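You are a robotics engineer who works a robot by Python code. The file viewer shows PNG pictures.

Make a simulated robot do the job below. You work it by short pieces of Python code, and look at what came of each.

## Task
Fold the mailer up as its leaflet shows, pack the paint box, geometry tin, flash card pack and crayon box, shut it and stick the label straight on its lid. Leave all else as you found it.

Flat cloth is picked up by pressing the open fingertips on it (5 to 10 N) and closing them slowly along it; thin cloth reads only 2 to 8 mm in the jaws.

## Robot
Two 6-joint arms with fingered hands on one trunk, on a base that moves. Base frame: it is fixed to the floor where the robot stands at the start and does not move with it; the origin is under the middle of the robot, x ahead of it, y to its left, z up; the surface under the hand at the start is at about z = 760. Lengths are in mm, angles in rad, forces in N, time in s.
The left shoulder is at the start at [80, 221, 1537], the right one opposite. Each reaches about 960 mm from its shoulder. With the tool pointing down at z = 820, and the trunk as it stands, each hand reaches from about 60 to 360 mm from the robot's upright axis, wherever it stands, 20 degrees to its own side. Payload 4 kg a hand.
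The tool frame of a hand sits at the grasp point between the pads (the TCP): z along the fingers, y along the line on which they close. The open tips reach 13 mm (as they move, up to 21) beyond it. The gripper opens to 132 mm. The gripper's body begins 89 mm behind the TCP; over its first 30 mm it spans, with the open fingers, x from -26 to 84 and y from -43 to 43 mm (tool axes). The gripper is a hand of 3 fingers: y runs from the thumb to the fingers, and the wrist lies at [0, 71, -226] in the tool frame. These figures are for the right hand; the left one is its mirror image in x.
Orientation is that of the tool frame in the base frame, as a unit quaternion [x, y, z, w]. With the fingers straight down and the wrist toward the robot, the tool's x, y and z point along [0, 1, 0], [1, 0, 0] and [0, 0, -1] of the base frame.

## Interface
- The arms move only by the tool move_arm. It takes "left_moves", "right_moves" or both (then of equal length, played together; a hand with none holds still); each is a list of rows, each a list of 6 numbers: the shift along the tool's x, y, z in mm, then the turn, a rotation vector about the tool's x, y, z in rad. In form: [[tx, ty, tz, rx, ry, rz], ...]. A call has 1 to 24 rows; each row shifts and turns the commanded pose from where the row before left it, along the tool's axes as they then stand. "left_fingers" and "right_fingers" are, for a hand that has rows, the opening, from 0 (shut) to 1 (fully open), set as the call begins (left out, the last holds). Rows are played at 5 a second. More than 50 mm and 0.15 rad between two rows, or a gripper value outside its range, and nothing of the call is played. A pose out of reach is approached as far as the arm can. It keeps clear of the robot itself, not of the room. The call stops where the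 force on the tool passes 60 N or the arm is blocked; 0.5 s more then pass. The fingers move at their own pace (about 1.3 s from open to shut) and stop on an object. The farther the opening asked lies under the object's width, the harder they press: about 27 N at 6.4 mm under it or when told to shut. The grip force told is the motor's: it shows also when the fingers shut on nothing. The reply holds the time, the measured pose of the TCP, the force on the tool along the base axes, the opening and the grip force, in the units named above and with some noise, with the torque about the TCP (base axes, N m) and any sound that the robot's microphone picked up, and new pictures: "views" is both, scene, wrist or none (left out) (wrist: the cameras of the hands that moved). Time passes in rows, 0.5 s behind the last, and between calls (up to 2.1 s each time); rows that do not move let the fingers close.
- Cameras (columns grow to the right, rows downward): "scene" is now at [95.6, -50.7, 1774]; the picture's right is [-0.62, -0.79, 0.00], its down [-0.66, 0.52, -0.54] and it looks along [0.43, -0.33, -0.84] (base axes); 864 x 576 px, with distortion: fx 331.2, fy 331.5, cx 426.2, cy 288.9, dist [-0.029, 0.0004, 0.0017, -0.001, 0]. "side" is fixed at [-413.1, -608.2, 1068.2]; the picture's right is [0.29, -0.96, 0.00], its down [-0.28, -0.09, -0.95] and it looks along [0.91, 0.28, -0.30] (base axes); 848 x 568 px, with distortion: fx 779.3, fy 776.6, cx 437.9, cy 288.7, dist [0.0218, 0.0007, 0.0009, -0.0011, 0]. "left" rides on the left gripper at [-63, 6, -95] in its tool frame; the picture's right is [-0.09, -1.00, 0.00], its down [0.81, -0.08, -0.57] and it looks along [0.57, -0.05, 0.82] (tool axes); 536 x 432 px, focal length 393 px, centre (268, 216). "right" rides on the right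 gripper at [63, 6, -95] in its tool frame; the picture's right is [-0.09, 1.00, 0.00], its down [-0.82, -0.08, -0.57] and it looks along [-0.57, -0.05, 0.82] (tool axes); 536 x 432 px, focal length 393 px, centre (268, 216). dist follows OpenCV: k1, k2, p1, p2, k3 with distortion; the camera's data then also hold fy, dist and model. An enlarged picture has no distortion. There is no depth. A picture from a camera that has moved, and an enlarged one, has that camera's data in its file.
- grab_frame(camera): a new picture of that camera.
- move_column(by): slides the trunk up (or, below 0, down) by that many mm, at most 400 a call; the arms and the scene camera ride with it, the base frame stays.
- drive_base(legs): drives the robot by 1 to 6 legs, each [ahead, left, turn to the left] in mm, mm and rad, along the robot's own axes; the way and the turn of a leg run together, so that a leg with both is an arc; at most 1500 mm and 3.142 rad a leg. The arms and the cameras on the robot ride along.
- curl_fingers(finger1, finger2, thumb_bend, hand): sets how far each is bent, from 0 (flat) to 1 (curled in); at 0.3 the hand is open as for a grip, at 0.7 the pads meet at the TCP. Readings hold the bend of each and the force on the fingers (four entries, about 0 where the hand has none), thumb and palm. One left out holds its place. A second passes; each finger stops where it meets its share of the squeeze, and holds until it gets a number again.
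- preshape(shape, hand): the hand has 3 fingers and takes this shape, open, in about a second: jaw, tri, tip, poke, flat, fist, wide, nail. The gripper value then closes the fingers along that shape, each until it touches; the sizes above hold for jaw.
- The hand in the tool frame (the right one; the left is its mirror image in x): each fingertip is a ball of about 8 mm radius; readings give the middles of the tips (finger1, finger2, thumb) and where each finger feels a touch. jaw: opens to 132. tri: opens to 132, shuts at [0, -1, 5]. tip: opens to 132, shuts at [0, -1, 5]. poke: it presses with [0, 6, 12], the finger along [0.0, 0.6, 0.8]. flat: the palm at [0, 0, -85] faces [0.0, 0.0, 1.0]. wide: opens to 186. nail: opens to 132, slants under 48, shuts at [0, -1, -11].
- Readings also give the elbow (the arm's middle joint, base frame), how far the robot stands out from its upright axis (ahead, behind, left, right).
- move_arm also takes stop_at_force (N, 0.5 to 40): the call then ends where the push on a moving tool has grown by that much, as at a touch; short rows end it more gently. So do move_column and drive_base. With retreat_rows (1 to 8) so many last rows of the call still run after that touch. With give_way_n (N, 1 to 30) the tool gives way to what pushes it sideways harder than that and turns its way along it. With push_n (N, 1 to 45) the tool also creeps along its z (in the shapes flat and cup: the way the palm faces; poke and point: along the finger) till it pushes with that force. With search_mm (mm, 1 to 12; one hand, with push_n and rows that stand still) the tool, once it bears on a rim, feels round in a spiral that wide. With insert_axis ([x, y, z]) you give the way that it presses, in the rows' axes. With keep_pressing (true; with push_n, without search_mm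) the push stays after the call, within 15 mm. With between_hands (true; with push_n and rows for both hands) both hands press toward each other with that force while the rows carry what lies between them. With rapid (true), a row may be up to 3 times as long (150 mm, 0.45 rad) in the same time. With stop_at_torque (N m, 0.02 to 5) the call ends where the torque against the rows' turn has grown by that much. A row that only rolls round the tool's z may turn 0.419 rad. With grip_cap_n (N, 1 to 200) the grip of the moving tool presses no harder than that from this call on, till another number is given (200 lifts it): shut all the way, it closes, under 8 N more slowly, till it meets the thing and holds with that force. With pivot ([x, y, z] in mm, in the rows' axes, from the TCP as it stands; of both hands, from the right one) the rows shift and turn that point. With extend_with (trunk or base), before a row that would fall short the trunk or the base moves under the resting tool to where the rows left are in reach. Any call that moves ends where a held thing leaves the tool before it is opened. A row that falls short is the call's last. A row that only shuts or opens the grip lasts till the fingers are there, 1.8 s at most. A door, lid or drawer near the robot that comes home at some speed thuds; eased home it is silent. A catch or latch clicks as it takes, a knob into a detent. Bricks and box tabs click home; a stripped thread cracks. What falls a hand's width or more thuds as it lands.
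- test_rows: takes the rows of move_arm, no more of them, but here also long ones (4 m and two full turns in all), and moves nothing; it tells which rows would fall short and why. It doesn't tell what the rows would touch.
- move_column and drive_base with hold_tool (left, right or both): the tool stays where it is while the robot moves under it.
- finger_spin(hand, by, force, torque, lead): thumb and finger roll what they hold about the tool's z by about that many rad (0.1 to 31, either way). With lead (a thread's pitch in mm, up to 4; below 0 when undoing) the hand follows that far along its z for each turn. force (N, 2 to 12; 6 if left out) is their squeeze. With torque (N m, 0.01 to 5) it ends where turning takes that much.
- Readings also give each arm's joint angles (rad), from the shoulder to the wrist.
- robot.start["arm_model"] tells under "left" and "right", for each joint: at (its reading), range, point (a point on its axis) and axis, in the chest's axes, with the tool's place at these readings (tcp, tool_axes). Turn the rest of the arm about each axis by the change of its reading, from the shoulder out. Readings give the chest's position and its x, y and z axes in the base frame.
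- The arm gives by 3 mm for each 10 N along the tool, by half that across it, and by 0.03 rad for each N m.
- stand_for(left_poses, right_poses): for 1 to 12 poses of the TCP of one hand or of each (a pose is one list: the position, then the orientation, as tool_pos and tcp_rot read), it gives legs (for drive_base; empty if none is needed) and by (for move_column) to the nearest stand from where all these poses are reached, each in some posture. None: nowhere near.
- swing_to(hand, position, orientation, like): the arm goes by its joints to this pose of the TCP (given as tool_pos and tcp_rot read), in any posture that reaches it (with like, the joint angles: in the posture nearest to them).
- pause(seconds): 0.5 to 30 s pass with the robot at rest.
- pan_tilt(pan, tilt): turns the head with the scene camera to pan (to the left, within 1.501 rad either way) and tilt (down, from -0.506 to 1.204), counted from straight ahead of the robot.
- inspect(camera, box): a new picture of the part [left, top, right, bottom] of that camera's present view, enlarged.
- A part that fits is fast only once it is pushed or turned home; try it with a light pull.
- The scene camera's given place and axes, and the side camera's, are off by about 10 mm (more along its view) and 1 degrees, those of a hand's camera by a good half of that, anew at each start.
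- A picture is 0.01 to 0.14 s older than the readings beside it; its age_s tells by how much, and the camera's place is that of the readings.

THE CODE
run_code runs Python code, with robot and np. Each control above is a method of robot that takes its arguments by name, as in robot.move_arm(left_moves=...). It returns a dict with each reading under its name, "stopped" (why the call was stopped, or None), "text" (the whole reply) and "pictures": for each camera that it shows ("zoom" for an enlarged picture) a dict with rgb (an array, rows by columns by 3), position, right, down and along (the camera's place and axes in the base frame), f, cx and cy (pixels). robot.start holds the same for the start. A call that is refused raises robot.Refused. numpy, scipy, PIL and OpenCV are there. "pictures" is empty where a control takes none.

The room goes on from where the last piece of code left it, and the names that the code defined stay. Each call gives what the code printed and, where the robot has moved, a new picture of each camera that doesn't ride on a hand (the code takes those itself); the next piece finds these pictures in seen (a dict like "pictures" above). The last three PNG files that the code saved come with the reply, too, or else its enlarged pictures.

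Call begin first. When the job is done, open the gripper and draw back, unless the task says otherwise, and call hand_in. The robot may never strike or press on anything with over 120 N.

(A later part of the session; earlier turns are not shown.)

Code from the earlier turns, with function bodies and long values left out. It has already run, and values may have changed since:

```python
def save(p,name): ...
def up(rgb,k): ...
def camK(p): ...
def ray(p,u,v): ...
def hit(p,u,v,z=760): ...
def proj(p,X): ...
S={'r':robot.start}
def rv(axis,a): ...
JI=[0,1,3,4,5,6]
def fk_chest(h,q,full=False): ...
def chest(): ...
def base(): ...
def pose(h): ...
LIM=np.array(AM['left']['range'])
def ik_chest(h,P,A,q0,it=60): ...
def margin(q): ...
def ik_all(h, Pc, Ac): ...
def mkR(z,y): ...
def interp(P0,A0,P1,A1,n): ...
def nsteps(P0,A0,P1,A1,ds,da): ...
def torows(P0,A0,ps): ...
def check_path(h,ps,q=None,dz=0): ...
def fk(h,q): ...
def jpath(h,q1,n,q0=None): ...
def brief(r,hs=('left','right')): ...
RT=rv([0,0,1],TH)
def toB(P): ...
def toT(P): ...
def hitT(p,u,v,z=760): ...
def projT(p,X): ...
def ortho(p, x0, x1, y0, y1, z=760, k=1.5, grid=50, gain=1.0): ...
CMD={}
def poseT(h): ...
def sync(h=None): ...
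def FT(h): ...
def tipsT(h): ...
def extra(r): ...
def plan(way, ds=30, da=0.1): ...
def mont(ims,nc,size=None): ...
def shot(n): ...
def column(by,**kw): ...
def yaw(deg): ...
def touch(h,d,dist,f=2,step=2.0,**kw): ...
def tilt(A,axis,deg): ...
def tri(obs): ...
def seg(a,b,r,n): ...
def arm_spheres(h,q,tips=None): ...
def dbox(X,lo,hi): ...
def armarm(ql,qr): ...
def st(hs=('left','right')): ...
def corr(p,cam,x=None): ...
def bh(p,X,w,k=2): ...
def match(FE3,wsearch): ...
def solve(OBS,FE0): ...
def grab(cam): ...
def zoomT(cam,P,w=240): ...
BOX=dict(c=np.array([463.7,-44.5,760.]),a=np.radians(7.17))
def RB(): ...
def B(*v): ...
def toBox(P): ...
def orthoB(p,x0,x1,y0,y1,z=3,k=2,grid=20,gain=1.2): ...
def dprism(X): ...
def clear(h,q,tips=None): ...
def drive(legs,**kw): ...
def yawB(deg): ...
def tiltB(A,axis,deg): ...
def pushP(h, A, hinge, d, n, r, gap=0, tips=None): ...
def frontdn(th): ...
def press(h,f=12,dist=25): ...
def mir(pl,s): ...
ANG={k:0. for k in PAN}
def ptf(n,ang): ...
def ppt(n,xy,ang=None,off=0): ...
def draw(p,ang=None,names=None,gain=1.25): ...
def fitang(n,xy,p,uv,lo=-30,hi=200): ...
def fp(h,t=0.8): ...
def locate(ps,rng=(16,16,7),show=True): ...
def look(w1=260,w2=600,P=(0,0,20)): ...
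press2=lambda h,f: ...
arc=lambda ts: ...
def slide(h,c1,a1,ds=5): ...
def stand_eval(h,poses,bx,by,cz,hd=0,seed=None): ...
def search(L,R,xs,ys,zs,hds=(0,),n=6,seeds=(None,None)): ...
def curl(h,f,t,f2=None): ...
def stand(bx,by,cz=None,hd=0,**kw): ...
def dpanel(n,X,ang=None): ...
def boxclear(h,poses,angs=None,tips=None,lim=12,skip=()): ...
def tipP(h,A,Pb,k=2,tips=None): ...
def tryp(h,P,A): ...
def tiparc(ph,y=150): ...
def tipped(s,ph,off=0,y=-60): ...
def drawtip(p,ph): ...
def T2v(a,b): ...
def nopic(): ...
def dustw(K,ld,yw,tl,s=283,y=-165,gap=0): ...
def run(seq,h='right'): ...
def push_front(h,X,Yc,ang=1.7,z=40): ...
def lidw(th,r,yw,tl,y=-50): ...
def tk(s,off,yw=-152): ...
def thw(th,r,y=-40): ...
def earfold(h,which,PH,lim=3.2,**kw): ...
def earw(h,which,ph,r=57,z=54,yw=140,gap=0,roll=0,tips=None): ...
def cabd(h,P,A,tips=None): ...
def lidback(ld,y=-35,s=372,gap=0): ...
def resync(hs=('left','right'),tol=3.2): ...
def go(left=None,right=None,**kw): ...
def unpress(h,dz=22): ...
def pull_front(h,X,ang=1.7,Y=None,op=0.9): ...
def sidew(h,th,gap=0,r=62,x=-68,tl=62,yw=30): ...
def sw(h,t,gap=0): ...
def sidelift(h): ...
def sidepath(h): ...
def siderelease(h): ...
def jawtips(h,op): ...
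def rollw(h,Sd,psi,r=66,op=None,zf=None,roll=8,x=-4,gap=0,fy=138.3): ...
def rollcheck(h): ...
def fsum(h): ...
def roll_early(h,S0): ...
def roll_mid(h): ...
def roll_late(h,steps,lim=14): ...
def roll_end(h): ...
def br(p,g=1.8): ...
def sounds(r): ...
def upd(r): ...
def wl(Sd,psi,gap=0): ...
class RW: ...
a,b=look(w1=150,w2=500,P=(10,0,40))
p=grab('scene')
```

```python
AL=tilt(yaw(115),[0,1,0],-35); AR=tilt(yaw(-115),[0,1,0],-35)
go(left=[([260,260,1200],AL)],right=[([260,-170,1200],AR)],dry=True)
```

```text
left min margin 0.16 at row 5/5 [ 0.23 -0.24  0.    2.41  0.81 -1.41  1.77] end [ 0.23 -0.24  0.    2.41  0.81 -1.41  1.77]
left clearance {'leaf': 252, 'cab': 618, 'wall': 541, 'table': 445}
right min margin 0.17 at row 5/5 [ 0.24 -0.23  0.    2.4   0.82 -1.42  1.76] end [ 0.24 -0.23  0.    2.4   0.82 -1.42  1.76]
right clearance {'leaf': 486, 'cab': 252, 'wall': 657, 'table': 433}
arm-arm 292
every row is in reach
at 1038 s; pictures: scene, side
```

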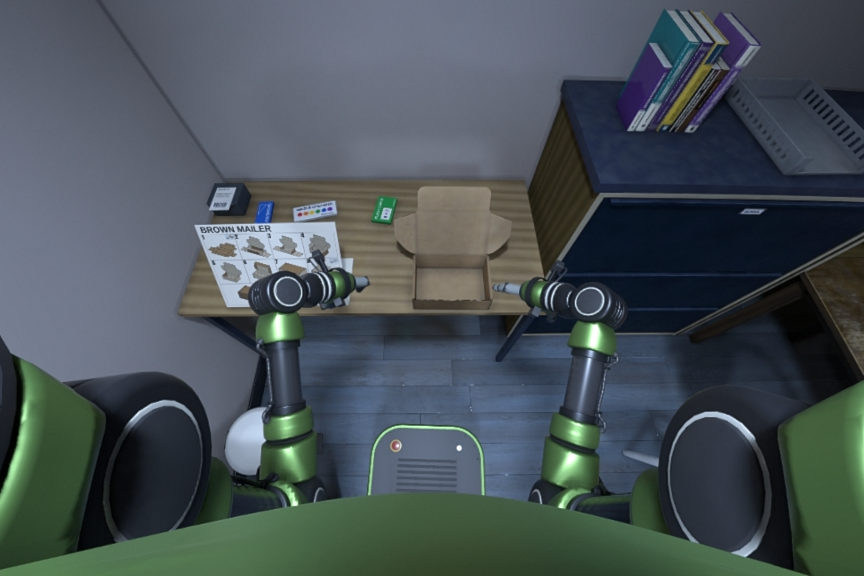

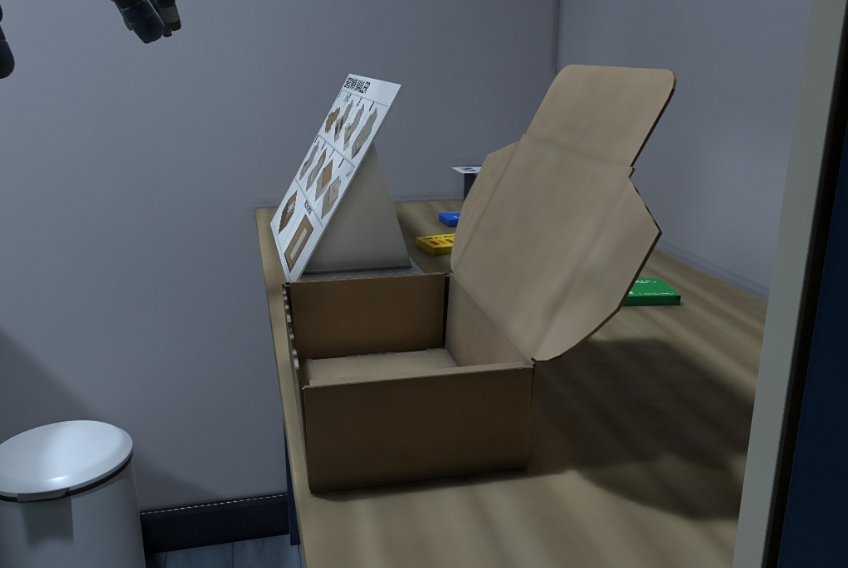

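```python
go(left=[([260,260,1200],AL)],right=[([260,-170,1200],AR)])
ps=grab('scene'); pd=grab('side')
print('bin top',tri([(ps,257,442),(pd,62,452)]))
for z in (200,300): print(z,[hitT(ps,u,v,z).round() for u,v in ((372,440),(484,440),(428,425))])
print(S['r']['stands out'])
save(ps,'a.png')
```

```text
t=1040 | l P=[260.5, 260.6, 1200.4] d=[0.5, 0.6, 0.4] F=[-0.0, -0.7, 1.0] op=38.7 ff=[0.0, 0.0, 0.0] m=0.15 | r P=[260.6, -170.4, 1199.6] d=[0.6, -0.4, -0.4] F=[-0.7, -0.2, 0.1] op=131.2 ff=[0.0, 0.0, 0.1] m=0.16
bin top (array([-70.83597613, 731.00437743, 362.06236   ]), np.float64(7.2))
200 [array([-48., 293., 200.]), array([ -36., -203.,  200.]), array([ 21.,  47., 200.])]
300 [array([-53., 278., 300.]), array([ -41., -187.,  300.]), array([ 12.,  47., 300.])]
[525.0, 290.0, 343.0, 342.0]
at 1040 s; pictures: scene, side, a.png
```

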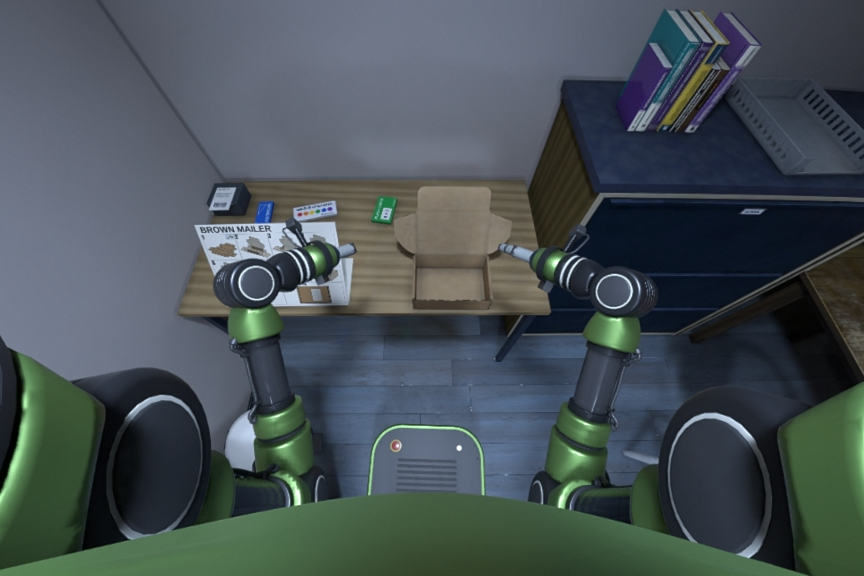

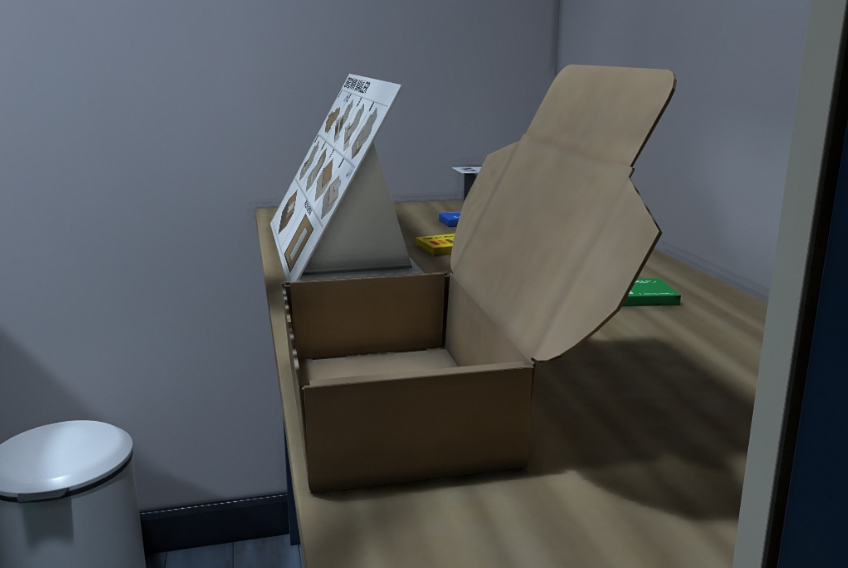

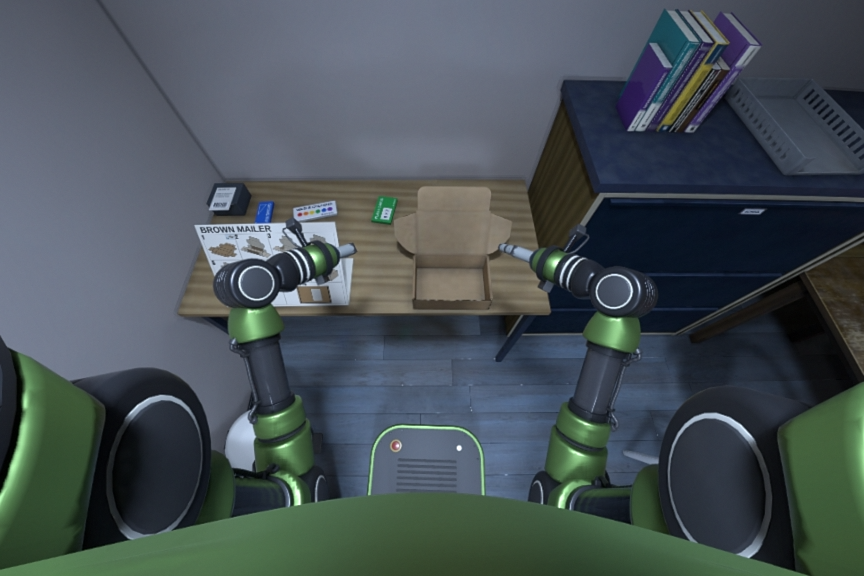

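```python
drive([[120,254,0]]); drive([[200,0,0]]); st()
r=upd(robot.pan_tilt(pan=0.35,tilt=1.0)); ps=grab('scene'); save(ps,'a.png')
```

```text
!! stops so far: 1 | stopped in leg 1: the robot was blocked (the scanner: something stands in the base's way); the commanded pose is now the measured one
base [-119.7  255.9] -0.003
  !! stops so far: 1
base [ 79.9 254.7] -0.006
t=1049 | l P=[561.2, 471.9, 1202.2] d=[0.0, 0.0, 0.0] F=[0.2, 0.2, -0.5] op=38.7 ff=[0.1, 0.1, 0.0] m=0.15 | r P=[561.0, 40.7, 1200.3] d=[0.0, 0.0, 0.0] F=[-0.3, -1.6, -0.8] op=131.2 ff=[0.1, 0.0, 0.0] m=0.16
at 1050 s; pictures: scene, side, a.png
```

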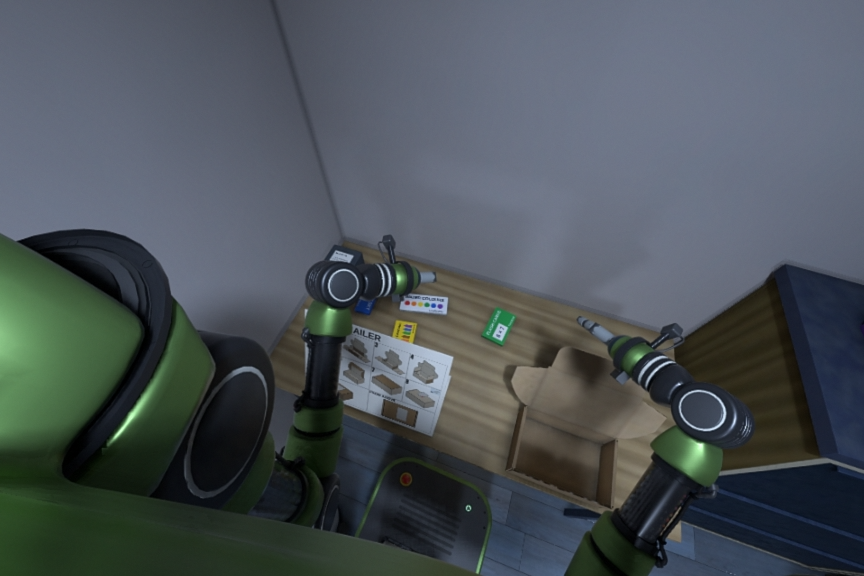

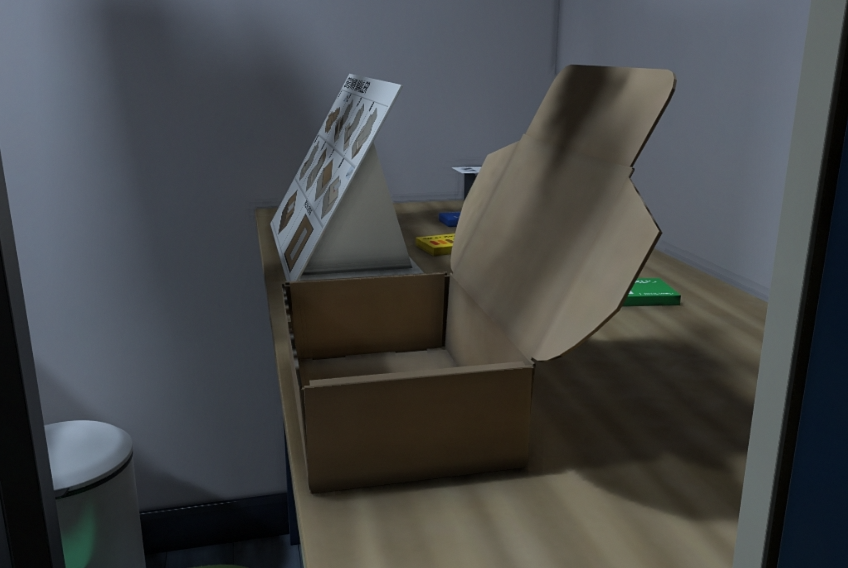

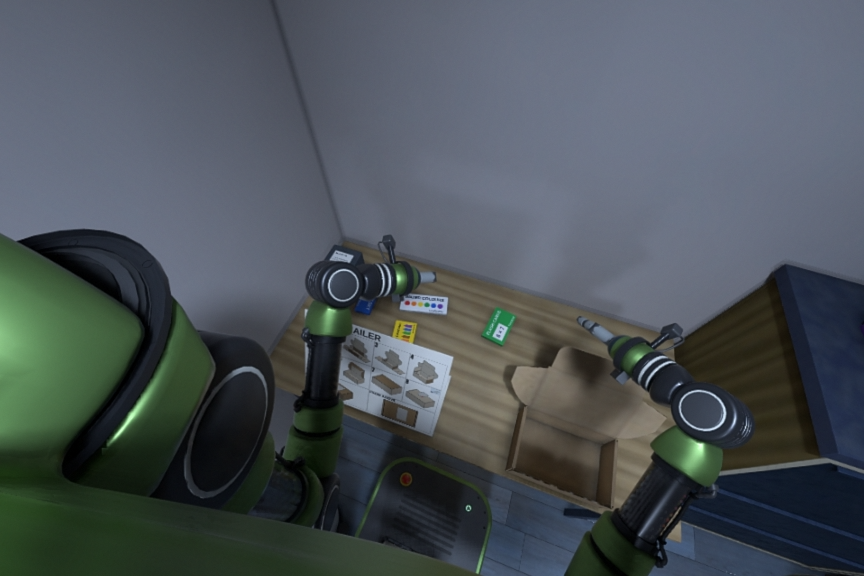

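```python
pl=grab('left'); pr=grab('right')
z1=zoomT('scene',[730,560,770],200); z2=zoomT('scene',[775,265,770],144)
save(mont([pl,pr],2),'a.png'); save(z1,'b.png'); save(z2,'c.png')
print(toT(pl['position']),RT.T@pl['along'])
```

```text
[ 547.27746724  503.76722274 1305.46373295] [ 0.06343647 -0.28913284 -0.95522048]
at 1050 s; pictures: a.png, b.png, c.png
```

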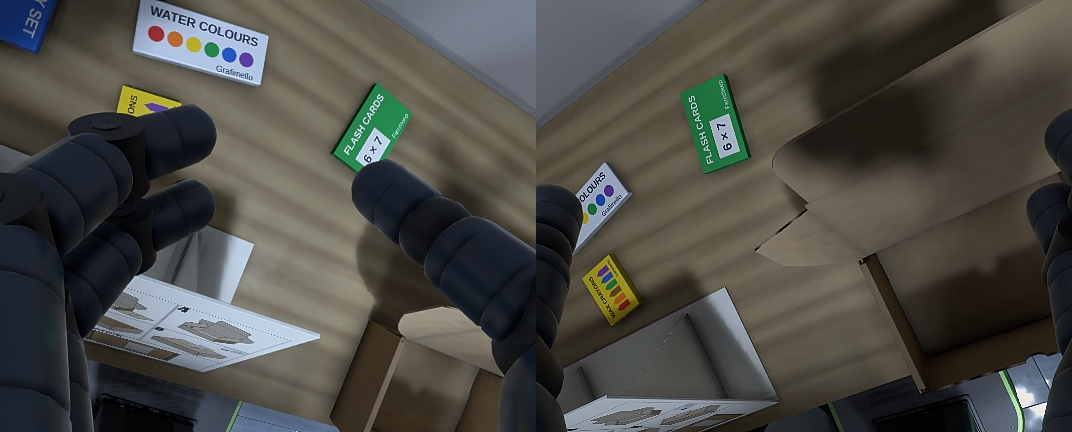

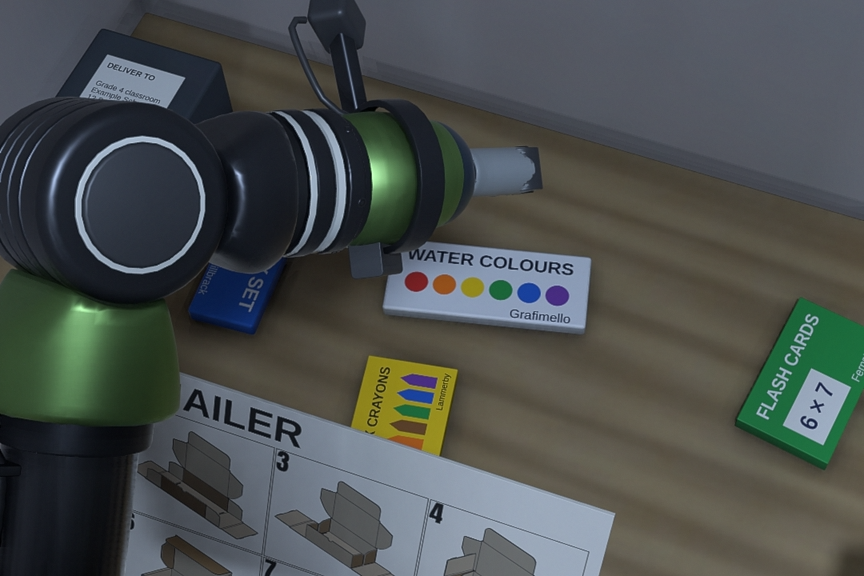

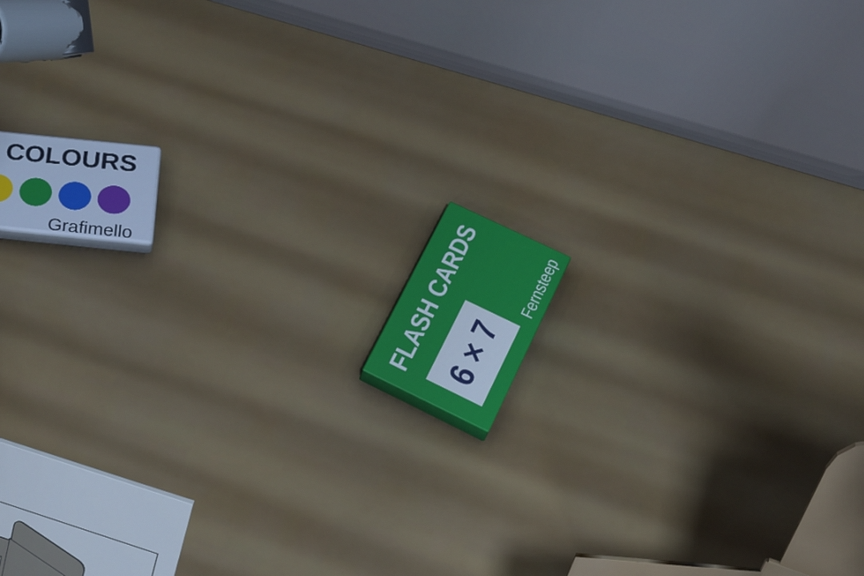

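```python
drive([[120,0,0]]); st()
go(left=[([640,330,1200],AL)],right=[([640,20,1200],AR)],dry=True)
```

```text
!! stops so far: 1
base [198.1 259.8] -0.009
t=1052 | l P=[679.0, 470.1, 1201.6] d=[0.0, 0.0, 0.0] F=[-0.3, -0.2, 0.2] op=38.7 ff=[0.1, 0.1, 0.0] m=0.15 | r P=[680.9, 39.6, 1200.5] d=[0.0, 0.0, 0.0] F=[0.4, -0.0, 0.2] op=131.2 ff=[0.0, 0.1, 0.1] m=0.16
left min margin 0.09 at row 4/5 [-0.26 -0.32  0.    2.47  0.44 -1.16  2.09] end [-0.39 -0.32  0.    2.47  0.32 -1.12  2.2 ]
left clearance {'leaf': 192, 'cab': 648, 'wall': 246, 'table': 397}
right min margin 0.10 at row 5/5 [ 0.37 -0.32  0.    2.47  0.9  -1.49  1.67] end [ 0.37 -0.32  0.    2.47  0.9  -1.49  1.67]
right clearance {'leaf': 342, 'cab': 293, 'wall': 238, 'table': 396}
arm-arm 196
every row is in reach
at 1052 s; pictures: scene, side
```

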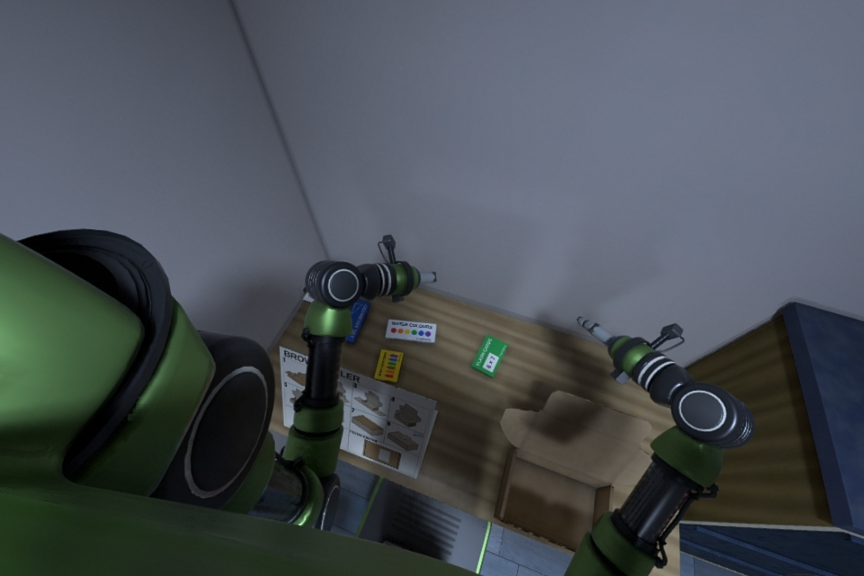

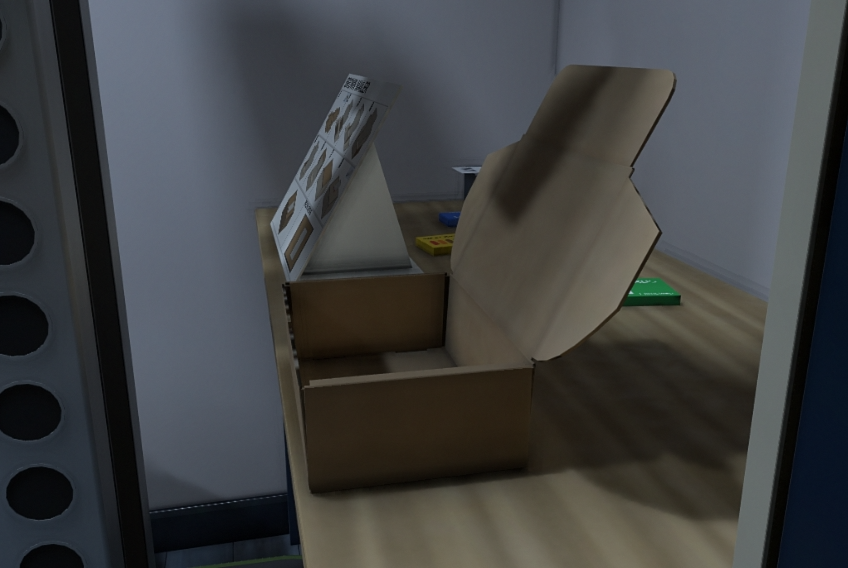

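```python
go(left=[([660,300,1190],AL)],right=[([660,0,1190],AR)],left_fingers=1.0)
zs={n:zoomT('scene',P,144) for n,P in dict(label=[830,860,830],tin=[745,740,770],paint=[720,560,770],cards=[775,265,770]).items()}
save(zs['label'],'a.png'); save(zs['tin'],'b.png'); save(zs['paint'],'c.png')
```

```text
!! stops so far: 1
t=1054 | l P=[662.5, 300.4, 1189.1] d=[2.5, 0.4, -0.9] F=[0.9, 0.2, -0.3] op=131.3 ff=[0.1, 0.0, 0.0] m=0.18 | r P=[661.7, 0.3, 1190.4] d=[1.7, 0.3, 0.4] F=[-0.1, 1.3, -0.9] op=131.2 ff=[0.0, 0.1, 0.0] m=0.16
at 1054 s; pictures: scene, side, a.png, b.png, c.png
```

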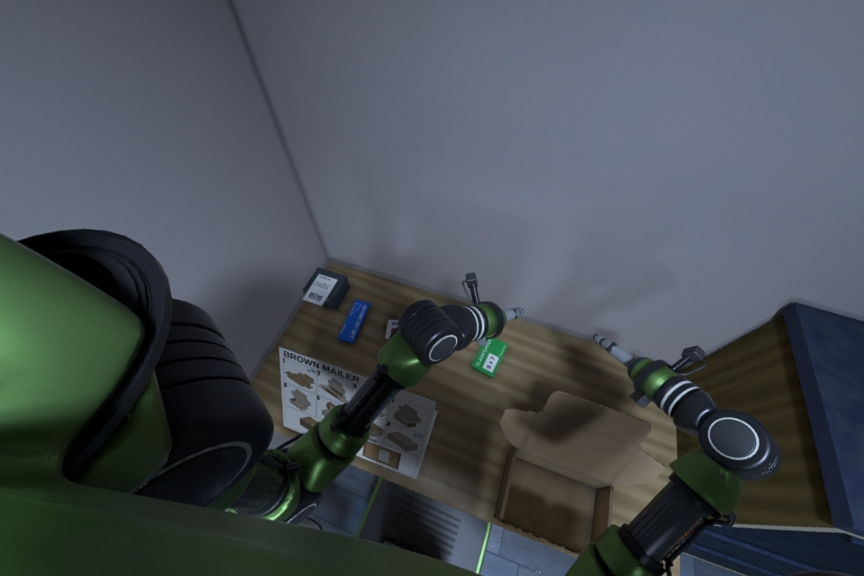

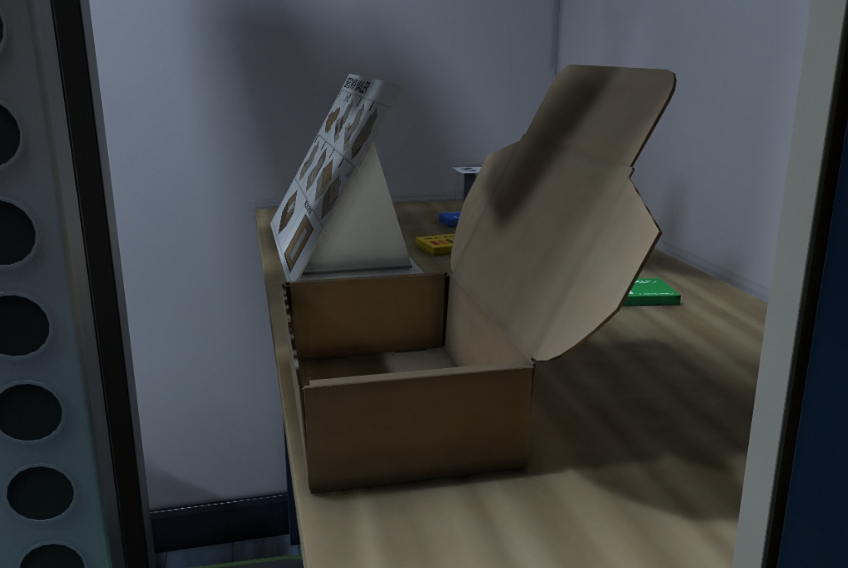

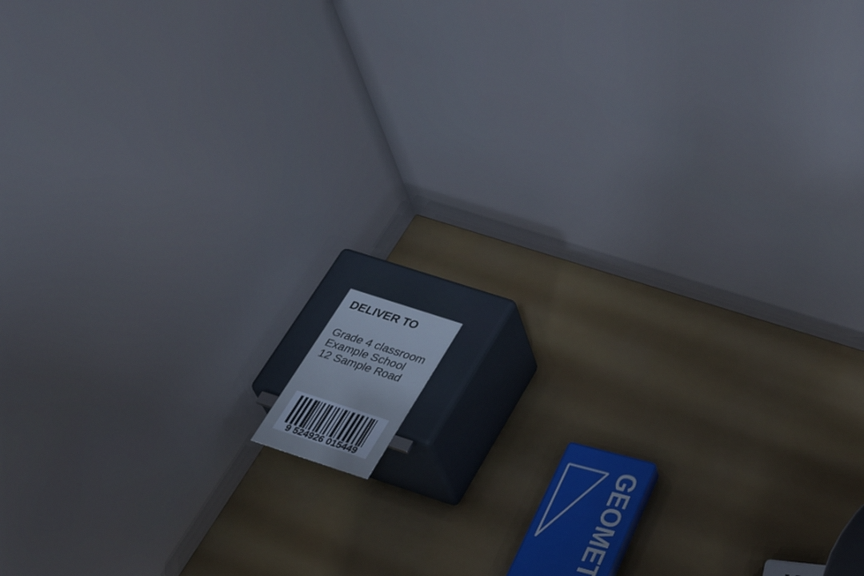

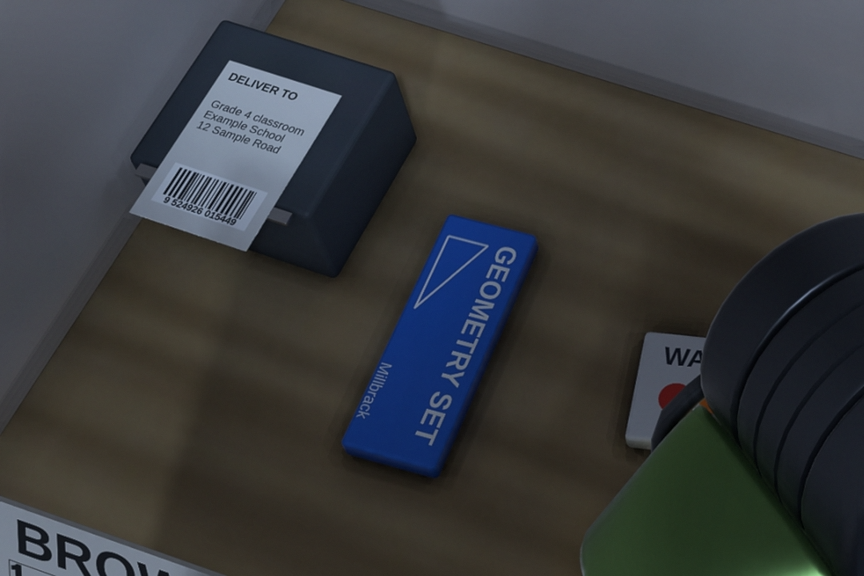

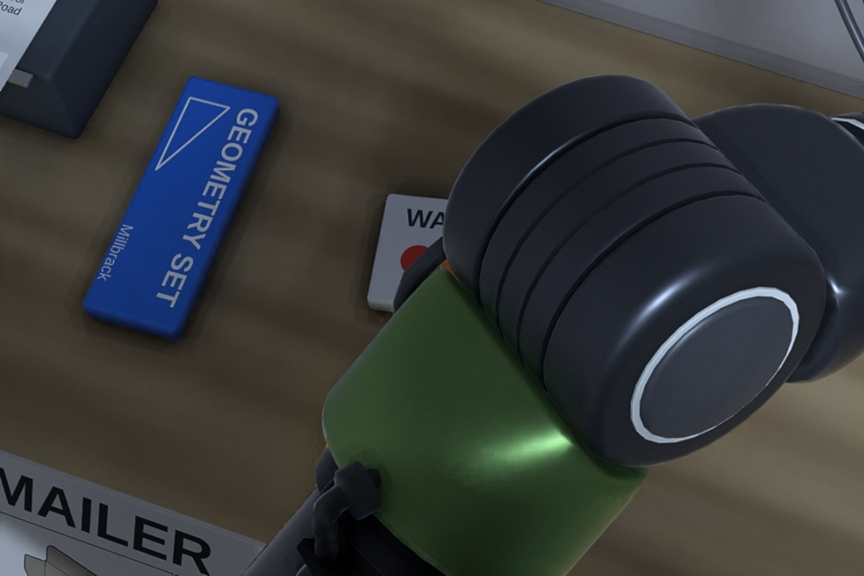

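```python
_extra=extra
def extra(r):
    for l in r['text'].split('\n'):
        if ('sound' in l or 'hear' in l): print('  heard:',l[:150])
A90=tilt(yaw(90),[0,1,0],-35)
go(left=[([700,560,1120],A90)],dry=True)
go(left=[([700,560,1120],A90)])
upd(robot.pause(seconds=0.6)); v1=grab('left')
go(left=[([760,740,1120],A90)],dry=True)
save(br(v1,1.3),'a.png')
```

```text
left min margin 0.18 at row 1/10 [-0.36 -0.27  0.    2.38  0.37 -1.11  2.12] end [ 0.48 -0.1   0.    2.09  0.9  -1.74  1.14]
left clearance {'leaf': 152, 'cab': 601, 'wall': 211, 'table': 382}
arm-arm 167
every row is in reach
t=1057 | l P=[702.3, 561.9, 1119.7] d=[2.3, 1.9, -0.3] F=[0.4, -0.1, 0.9] op=131.3 ff=[0.0, 0.1, 0.0] m=0.26
left min margin 0.11 at row 7/7 [ 0.76  0.3   0.    1.6   0.94 -1.89  0.91] end [ 0.76  0.3   0.    1.6   0.94 -1.89  0.91]
left clearance {'leaf': 135, 'cab': 807, 'wall': 71, 'table': 381}
arm-arm 309
every row is in reach
at 1057 s; pictures: scene, side, a.png
```

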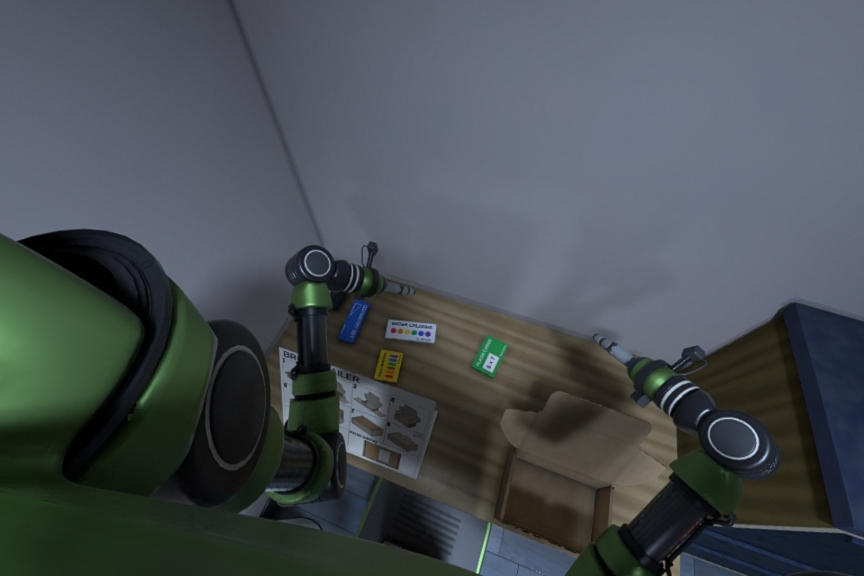

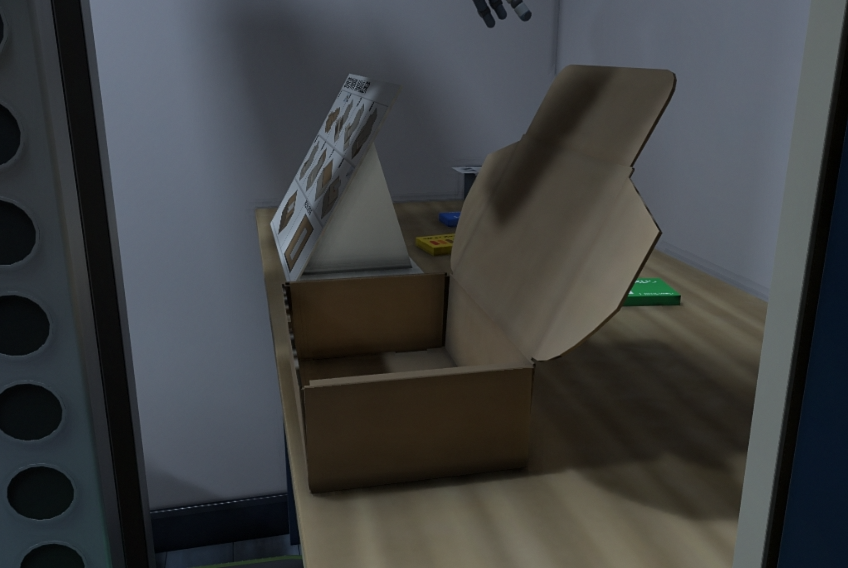

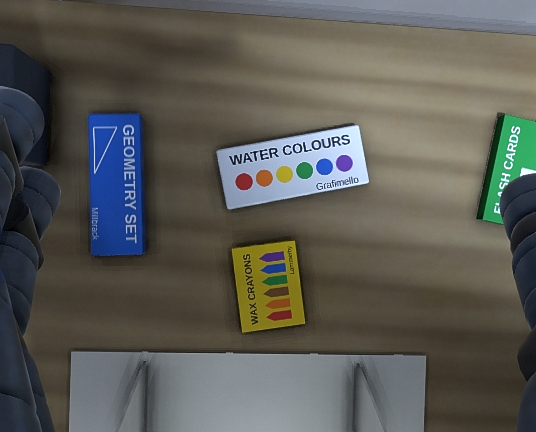

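```python
def full(cam): 
    H,W=(432,536) if cam in('left','right') else ((576,864) if cam=='scene' else (568,848))
    return corr(robot.inspect(camera=cam,box=[0,0,W,H])['pictures']['zoom'],cam)
v1z=corr(robot.inspect(camera='left',box=[70,90,390,348])['pictures']['zoom'],'left')
s1=zoomT('scene',[720,600,770],144); s2=zoomT('scene',[775,265,770],144)
go(left=[([760,740,1120],A90)]); upd(robot.pause(seconds=0.6)); v2=grab('left')
print(v1z['rgb'].shape)
save(br(v1z,1.2),'a.png'); save(br(v2,1.3),'b.png'); save(br(s1,1.5),'c.png')
```

```text
t=1060 | l P=[763.6, 742.8, 1117.7] d=[3.6, 2.8, -2.3] F=[0.5, -0.1, 0.5] op=131.3 ff=[0.0, 0.1, 0.0] m=0.11
(432, 536, 3)
at 1061 s; pictures: scene, side, a.png, b.png, c.png
```

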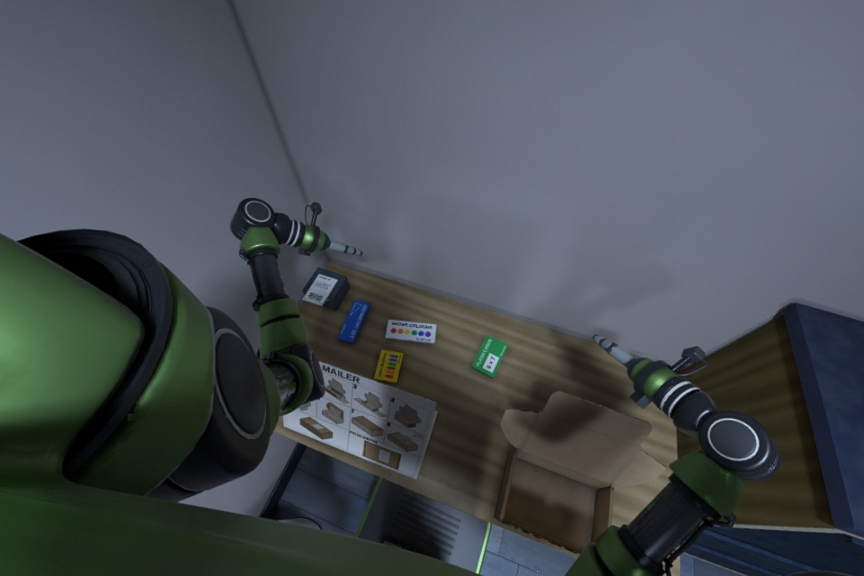

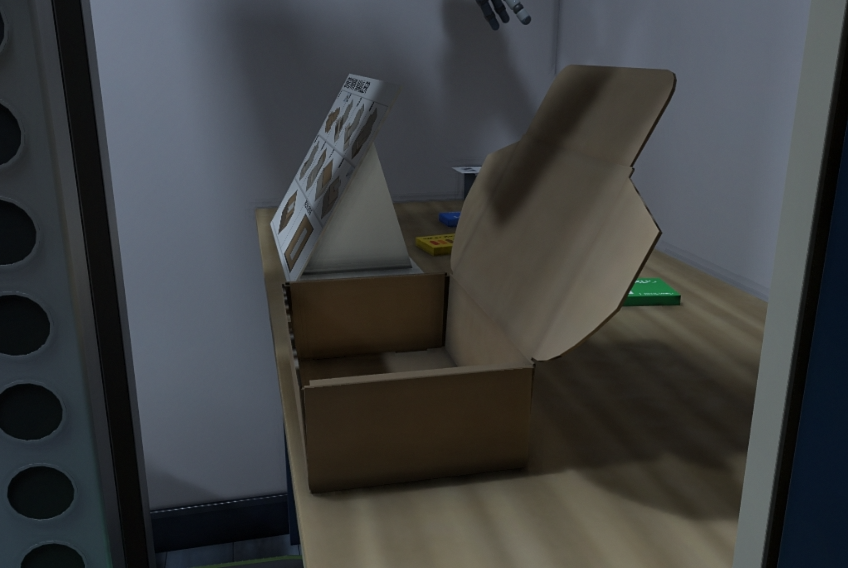

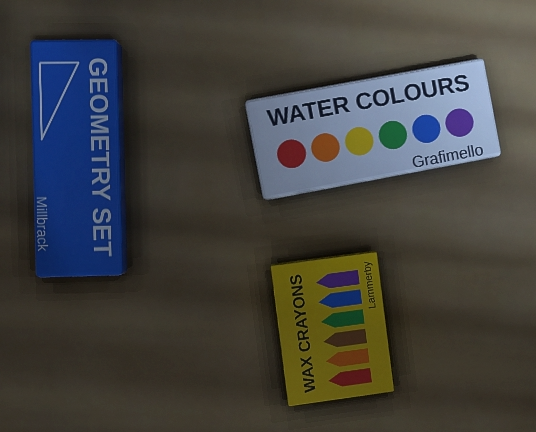

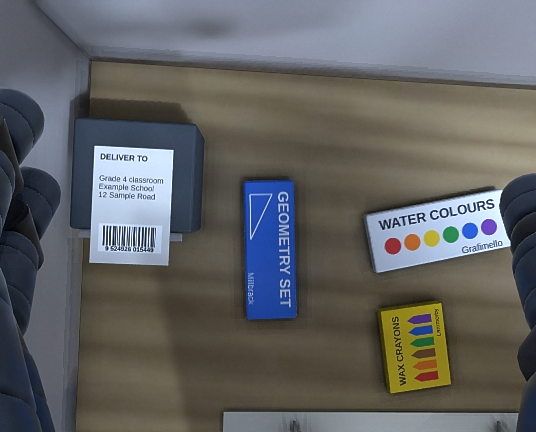

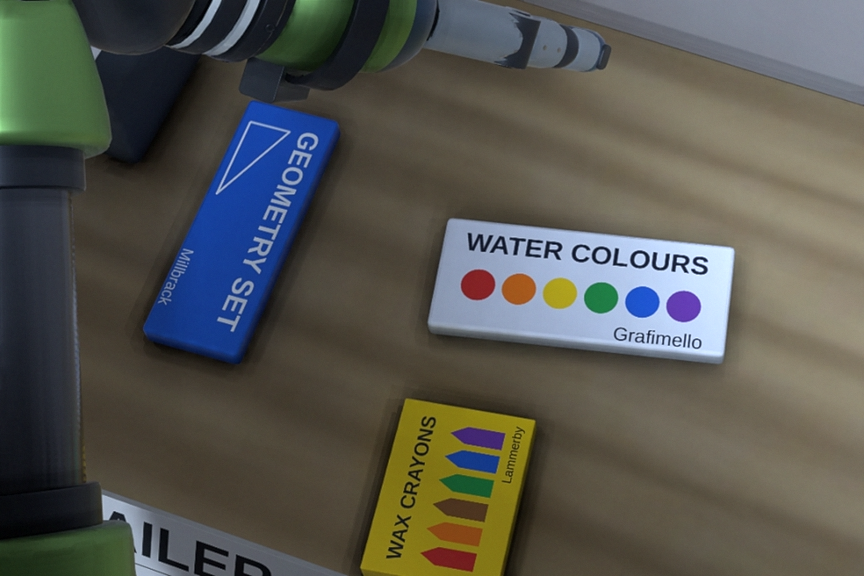

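```python
np.set_printoptions(precision=1,suppress=True)
print('red',tri([(v1z,291,154),(v2,392,246),(s1,477,285)]),tri([(v1z,291,154),(v2,392,246)]))
print('pur',tri([(v1z,459,123),(v2,489,227),(s1,683,306)]),tri([(v1z,459,123),(v2,489,227)]))
print('tinA',tri([(v1z,40,62),(v2,251,194),(s1,250,122)]),tri([(v1z,40,62),(v2,251,194)]))
print('tinB',tri([(v1z,42,140),(v2,251,239),(s1,217,193)]))
print('cr',tri([(v1z,272,266),(v2,380,309),(s1,405,400)]),tri([(v1z,377,252),(v2,442,303),(s1,536,419)]))
for a,b in zip([(94,146),(173,150),(168,265),(89,263)],[(351,289),(462,323),(369,479),(251,440)]): print('lab',tri([(v2,*a),(zs['label'],*b)]))
def rect(p,uv,z):
    C=np.array([hitT(p,u,v,z)[:2] for u,v in uv]); c=C.mean(0); e1=(C[1]-C[0]+C[2]-C[3])/2; e2=(C[3]-C[0]+C[2]-C[1])/2
    print(' c',c,'L1 %.1f az %.1f  L2 %.1f az %.1f'%(np.linalg.norm(e1),np.degrees(np.arctan2(e1[1],e1[0])),np.linalg.norm(e2),np.degrees(np.arctan2(e2[1],e2[0])))); return C
rect(v1z,[(245,100),(484,58),(501,156),(263,200)],776)
rect(v1z,[(31,40),(118,40),(122,275),(35,277)],776)
rect(v1z,[(272,266),(377,252),(394,391),(289,405)],778)
print('leaf foot',hitT(v1,71,351,762),hitT(v1,426,355,762))
print('table corner',hitT(v2,92,61,760),hitT(v2,77,420,760),hitT(v2,530,90,760))
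v2z=corr(robot.inspect(camera='left',box=[50,100,250,290])['pictures']['zoom'],'left')
sd=zoomT('side',[790,860,840],140)
save(br(v2z,1.3),'a.png'); save(br(sd,1.5),'b.png'); save(br(s2,1.5),'c.png')
```

```text
red (array([730.1, 577.8, 772.8]), np.float64(0.6)) (array([730.1, 578.2, 774.5]), np.float64(0.4))
pur (array([761.5, 462.4, 773.1]), np.float64(0.7)) (array([761.3, 463.6, 775.7]), np.float64(0.4))
tinA (array([776.7, 748.9, 778.9]), np.float64(1.2)) (array([776.7, 748.2, 783.2]), np.float64(0.0))
tinB (array([725.6, 744.3, 778.2]), np.float64(0.6))
cr (array([652.6, 585.4, 769.2]), np.float64(1.3)) (array([667.2, 512.8, 773.8]), np.float64(0.7))
lab (array([808.1, 903.4, 838.5]), np.float64(0.1))
lab (array([810.6, 827.6, 839.6]), np.float64(0.0))
lab (array([697.8, 824.3, 836.2]), np.float64(0.2))
lab (array([694.5, 899.9, 838. ]), np.float64(0.0))
 c [752.8 522.2] L1 168.3 az -74.9  L2 69.3 az -165.3
 c [715.5 721.9] L1 57.8 az -84.6  L2 159.4 az -174.6
 c [613.2 539.7] L1 72.8 az -78.4  L2 96.4 az -168.5
leaf foot [518.9 762.6 762. ] [540.3 341.1 762. ]
table corner [917.  944.1 760. ] [498.7 929.6 760. ] [933.4 415.8 760. ]
at 1061 s; pictures: a.png, b.png, c.png
```

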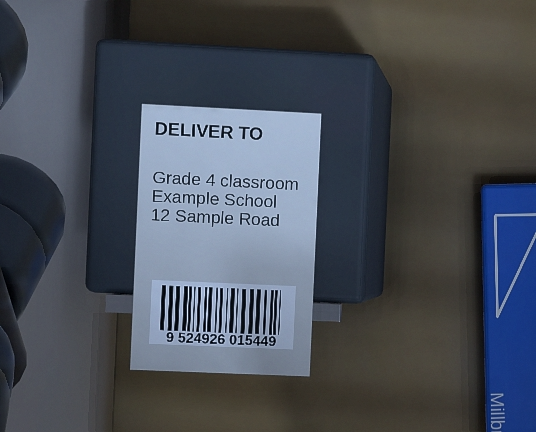

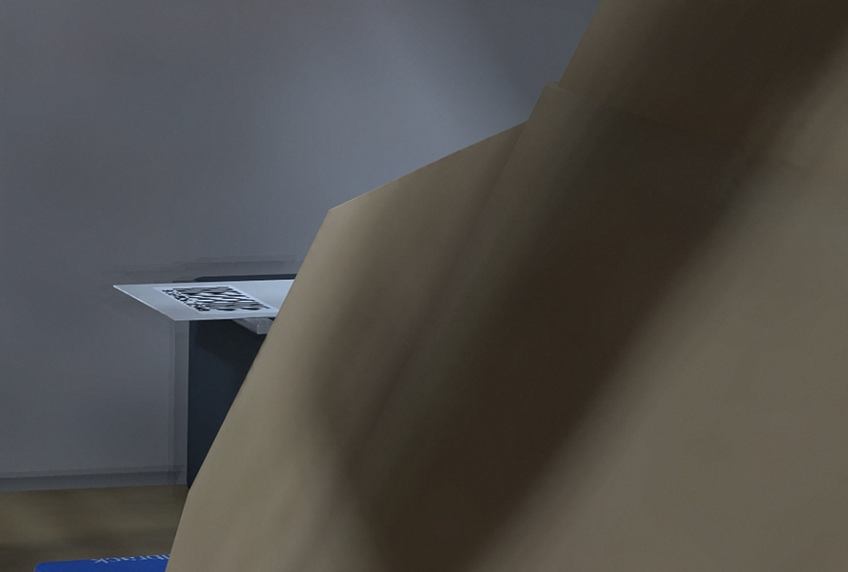

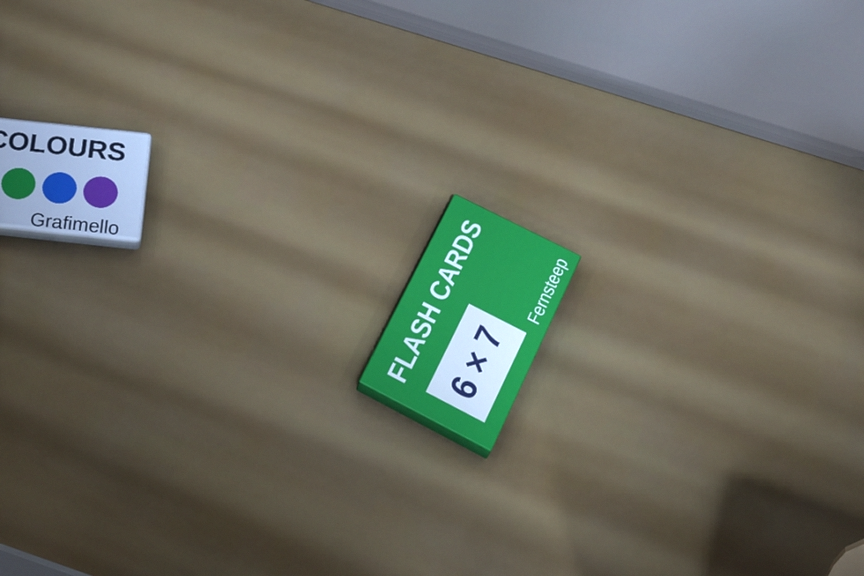

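```python
print(LIM.round(2).tolist(),JI)
C_=rect(s2,[(454,194),(580,256),(488,446),(358,381)],780)
pd=grab('side'); c0,w0=ray(pd,148,560); c0=toT(c0); w0=RT.T@w0
for Y in (130,160,200): print('col front',c0+w0*(Y-c0[1])/w0[1])
print(robot.start['arm_model']['left'])
print(toT(S['r']['chest position']))
```

```text
[[-1.87, 1.87], [-1.15, 2.16], [0.0, 0.0], [0.03, 2.57], [-2.86, 2.86], [-2.01, 2.01], [-3.0, 3.0]] [0, 1, 3, 4, 5, 6]
 c [764.1 243.1] L1 76.3 az -97.3  L2 127.0 az 171.6
col front [177.1 130.  530.6]
col front [171.3 160.  509.9]
col front [163.4 200.  482.4]
{'at': [-0.55798, 0.29426, 0.0, 1.09991, 0.38013, -1.98322, 0.60545], 'range': [[-1.8675, 1.8675], [-1.15192, 2.16421], [0.0, 0.0], [0.03491, 2.56563], [-2.86234, 2.86234], [-2.00713, 2.00713], [-3.00197, 3.00197]], 'point': [[76.2, 223.2, 103.6], [76.4, 223.0, 0.0], [104.4, 205.6, -107.6], [200.3, 145.7, -347.5], [286.2, 92.1, -403.8], [480.5, -29.1, -444.0], [435.7, -29.2, -497.8]], 'axis': [[-0.0023, 0.0014, 1.0], [-0.5294, -0.8483, 0.0], [0.0, 0.0, 0.0], [-0.5294, -0.8483, 0.0], [-0.8356, 0.5214, 0.173], [-0.4372, -0.8218, 0.3654], [0.6398, 0.0014, 0.7685]], 'slides': [False, False, False, False, False, False, False], 'tcp': [410.7, -29.5, -669.9], 'tool_axes': [[-0.0002, 1.0, -0.0016], [1.0, 0.0002, 0.0039], [0.0039, -0.0016, -1.0]]}
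[ 203.9  259.1 1579. ]
at 1061 s; pictures: none, as the robot has not moved
```

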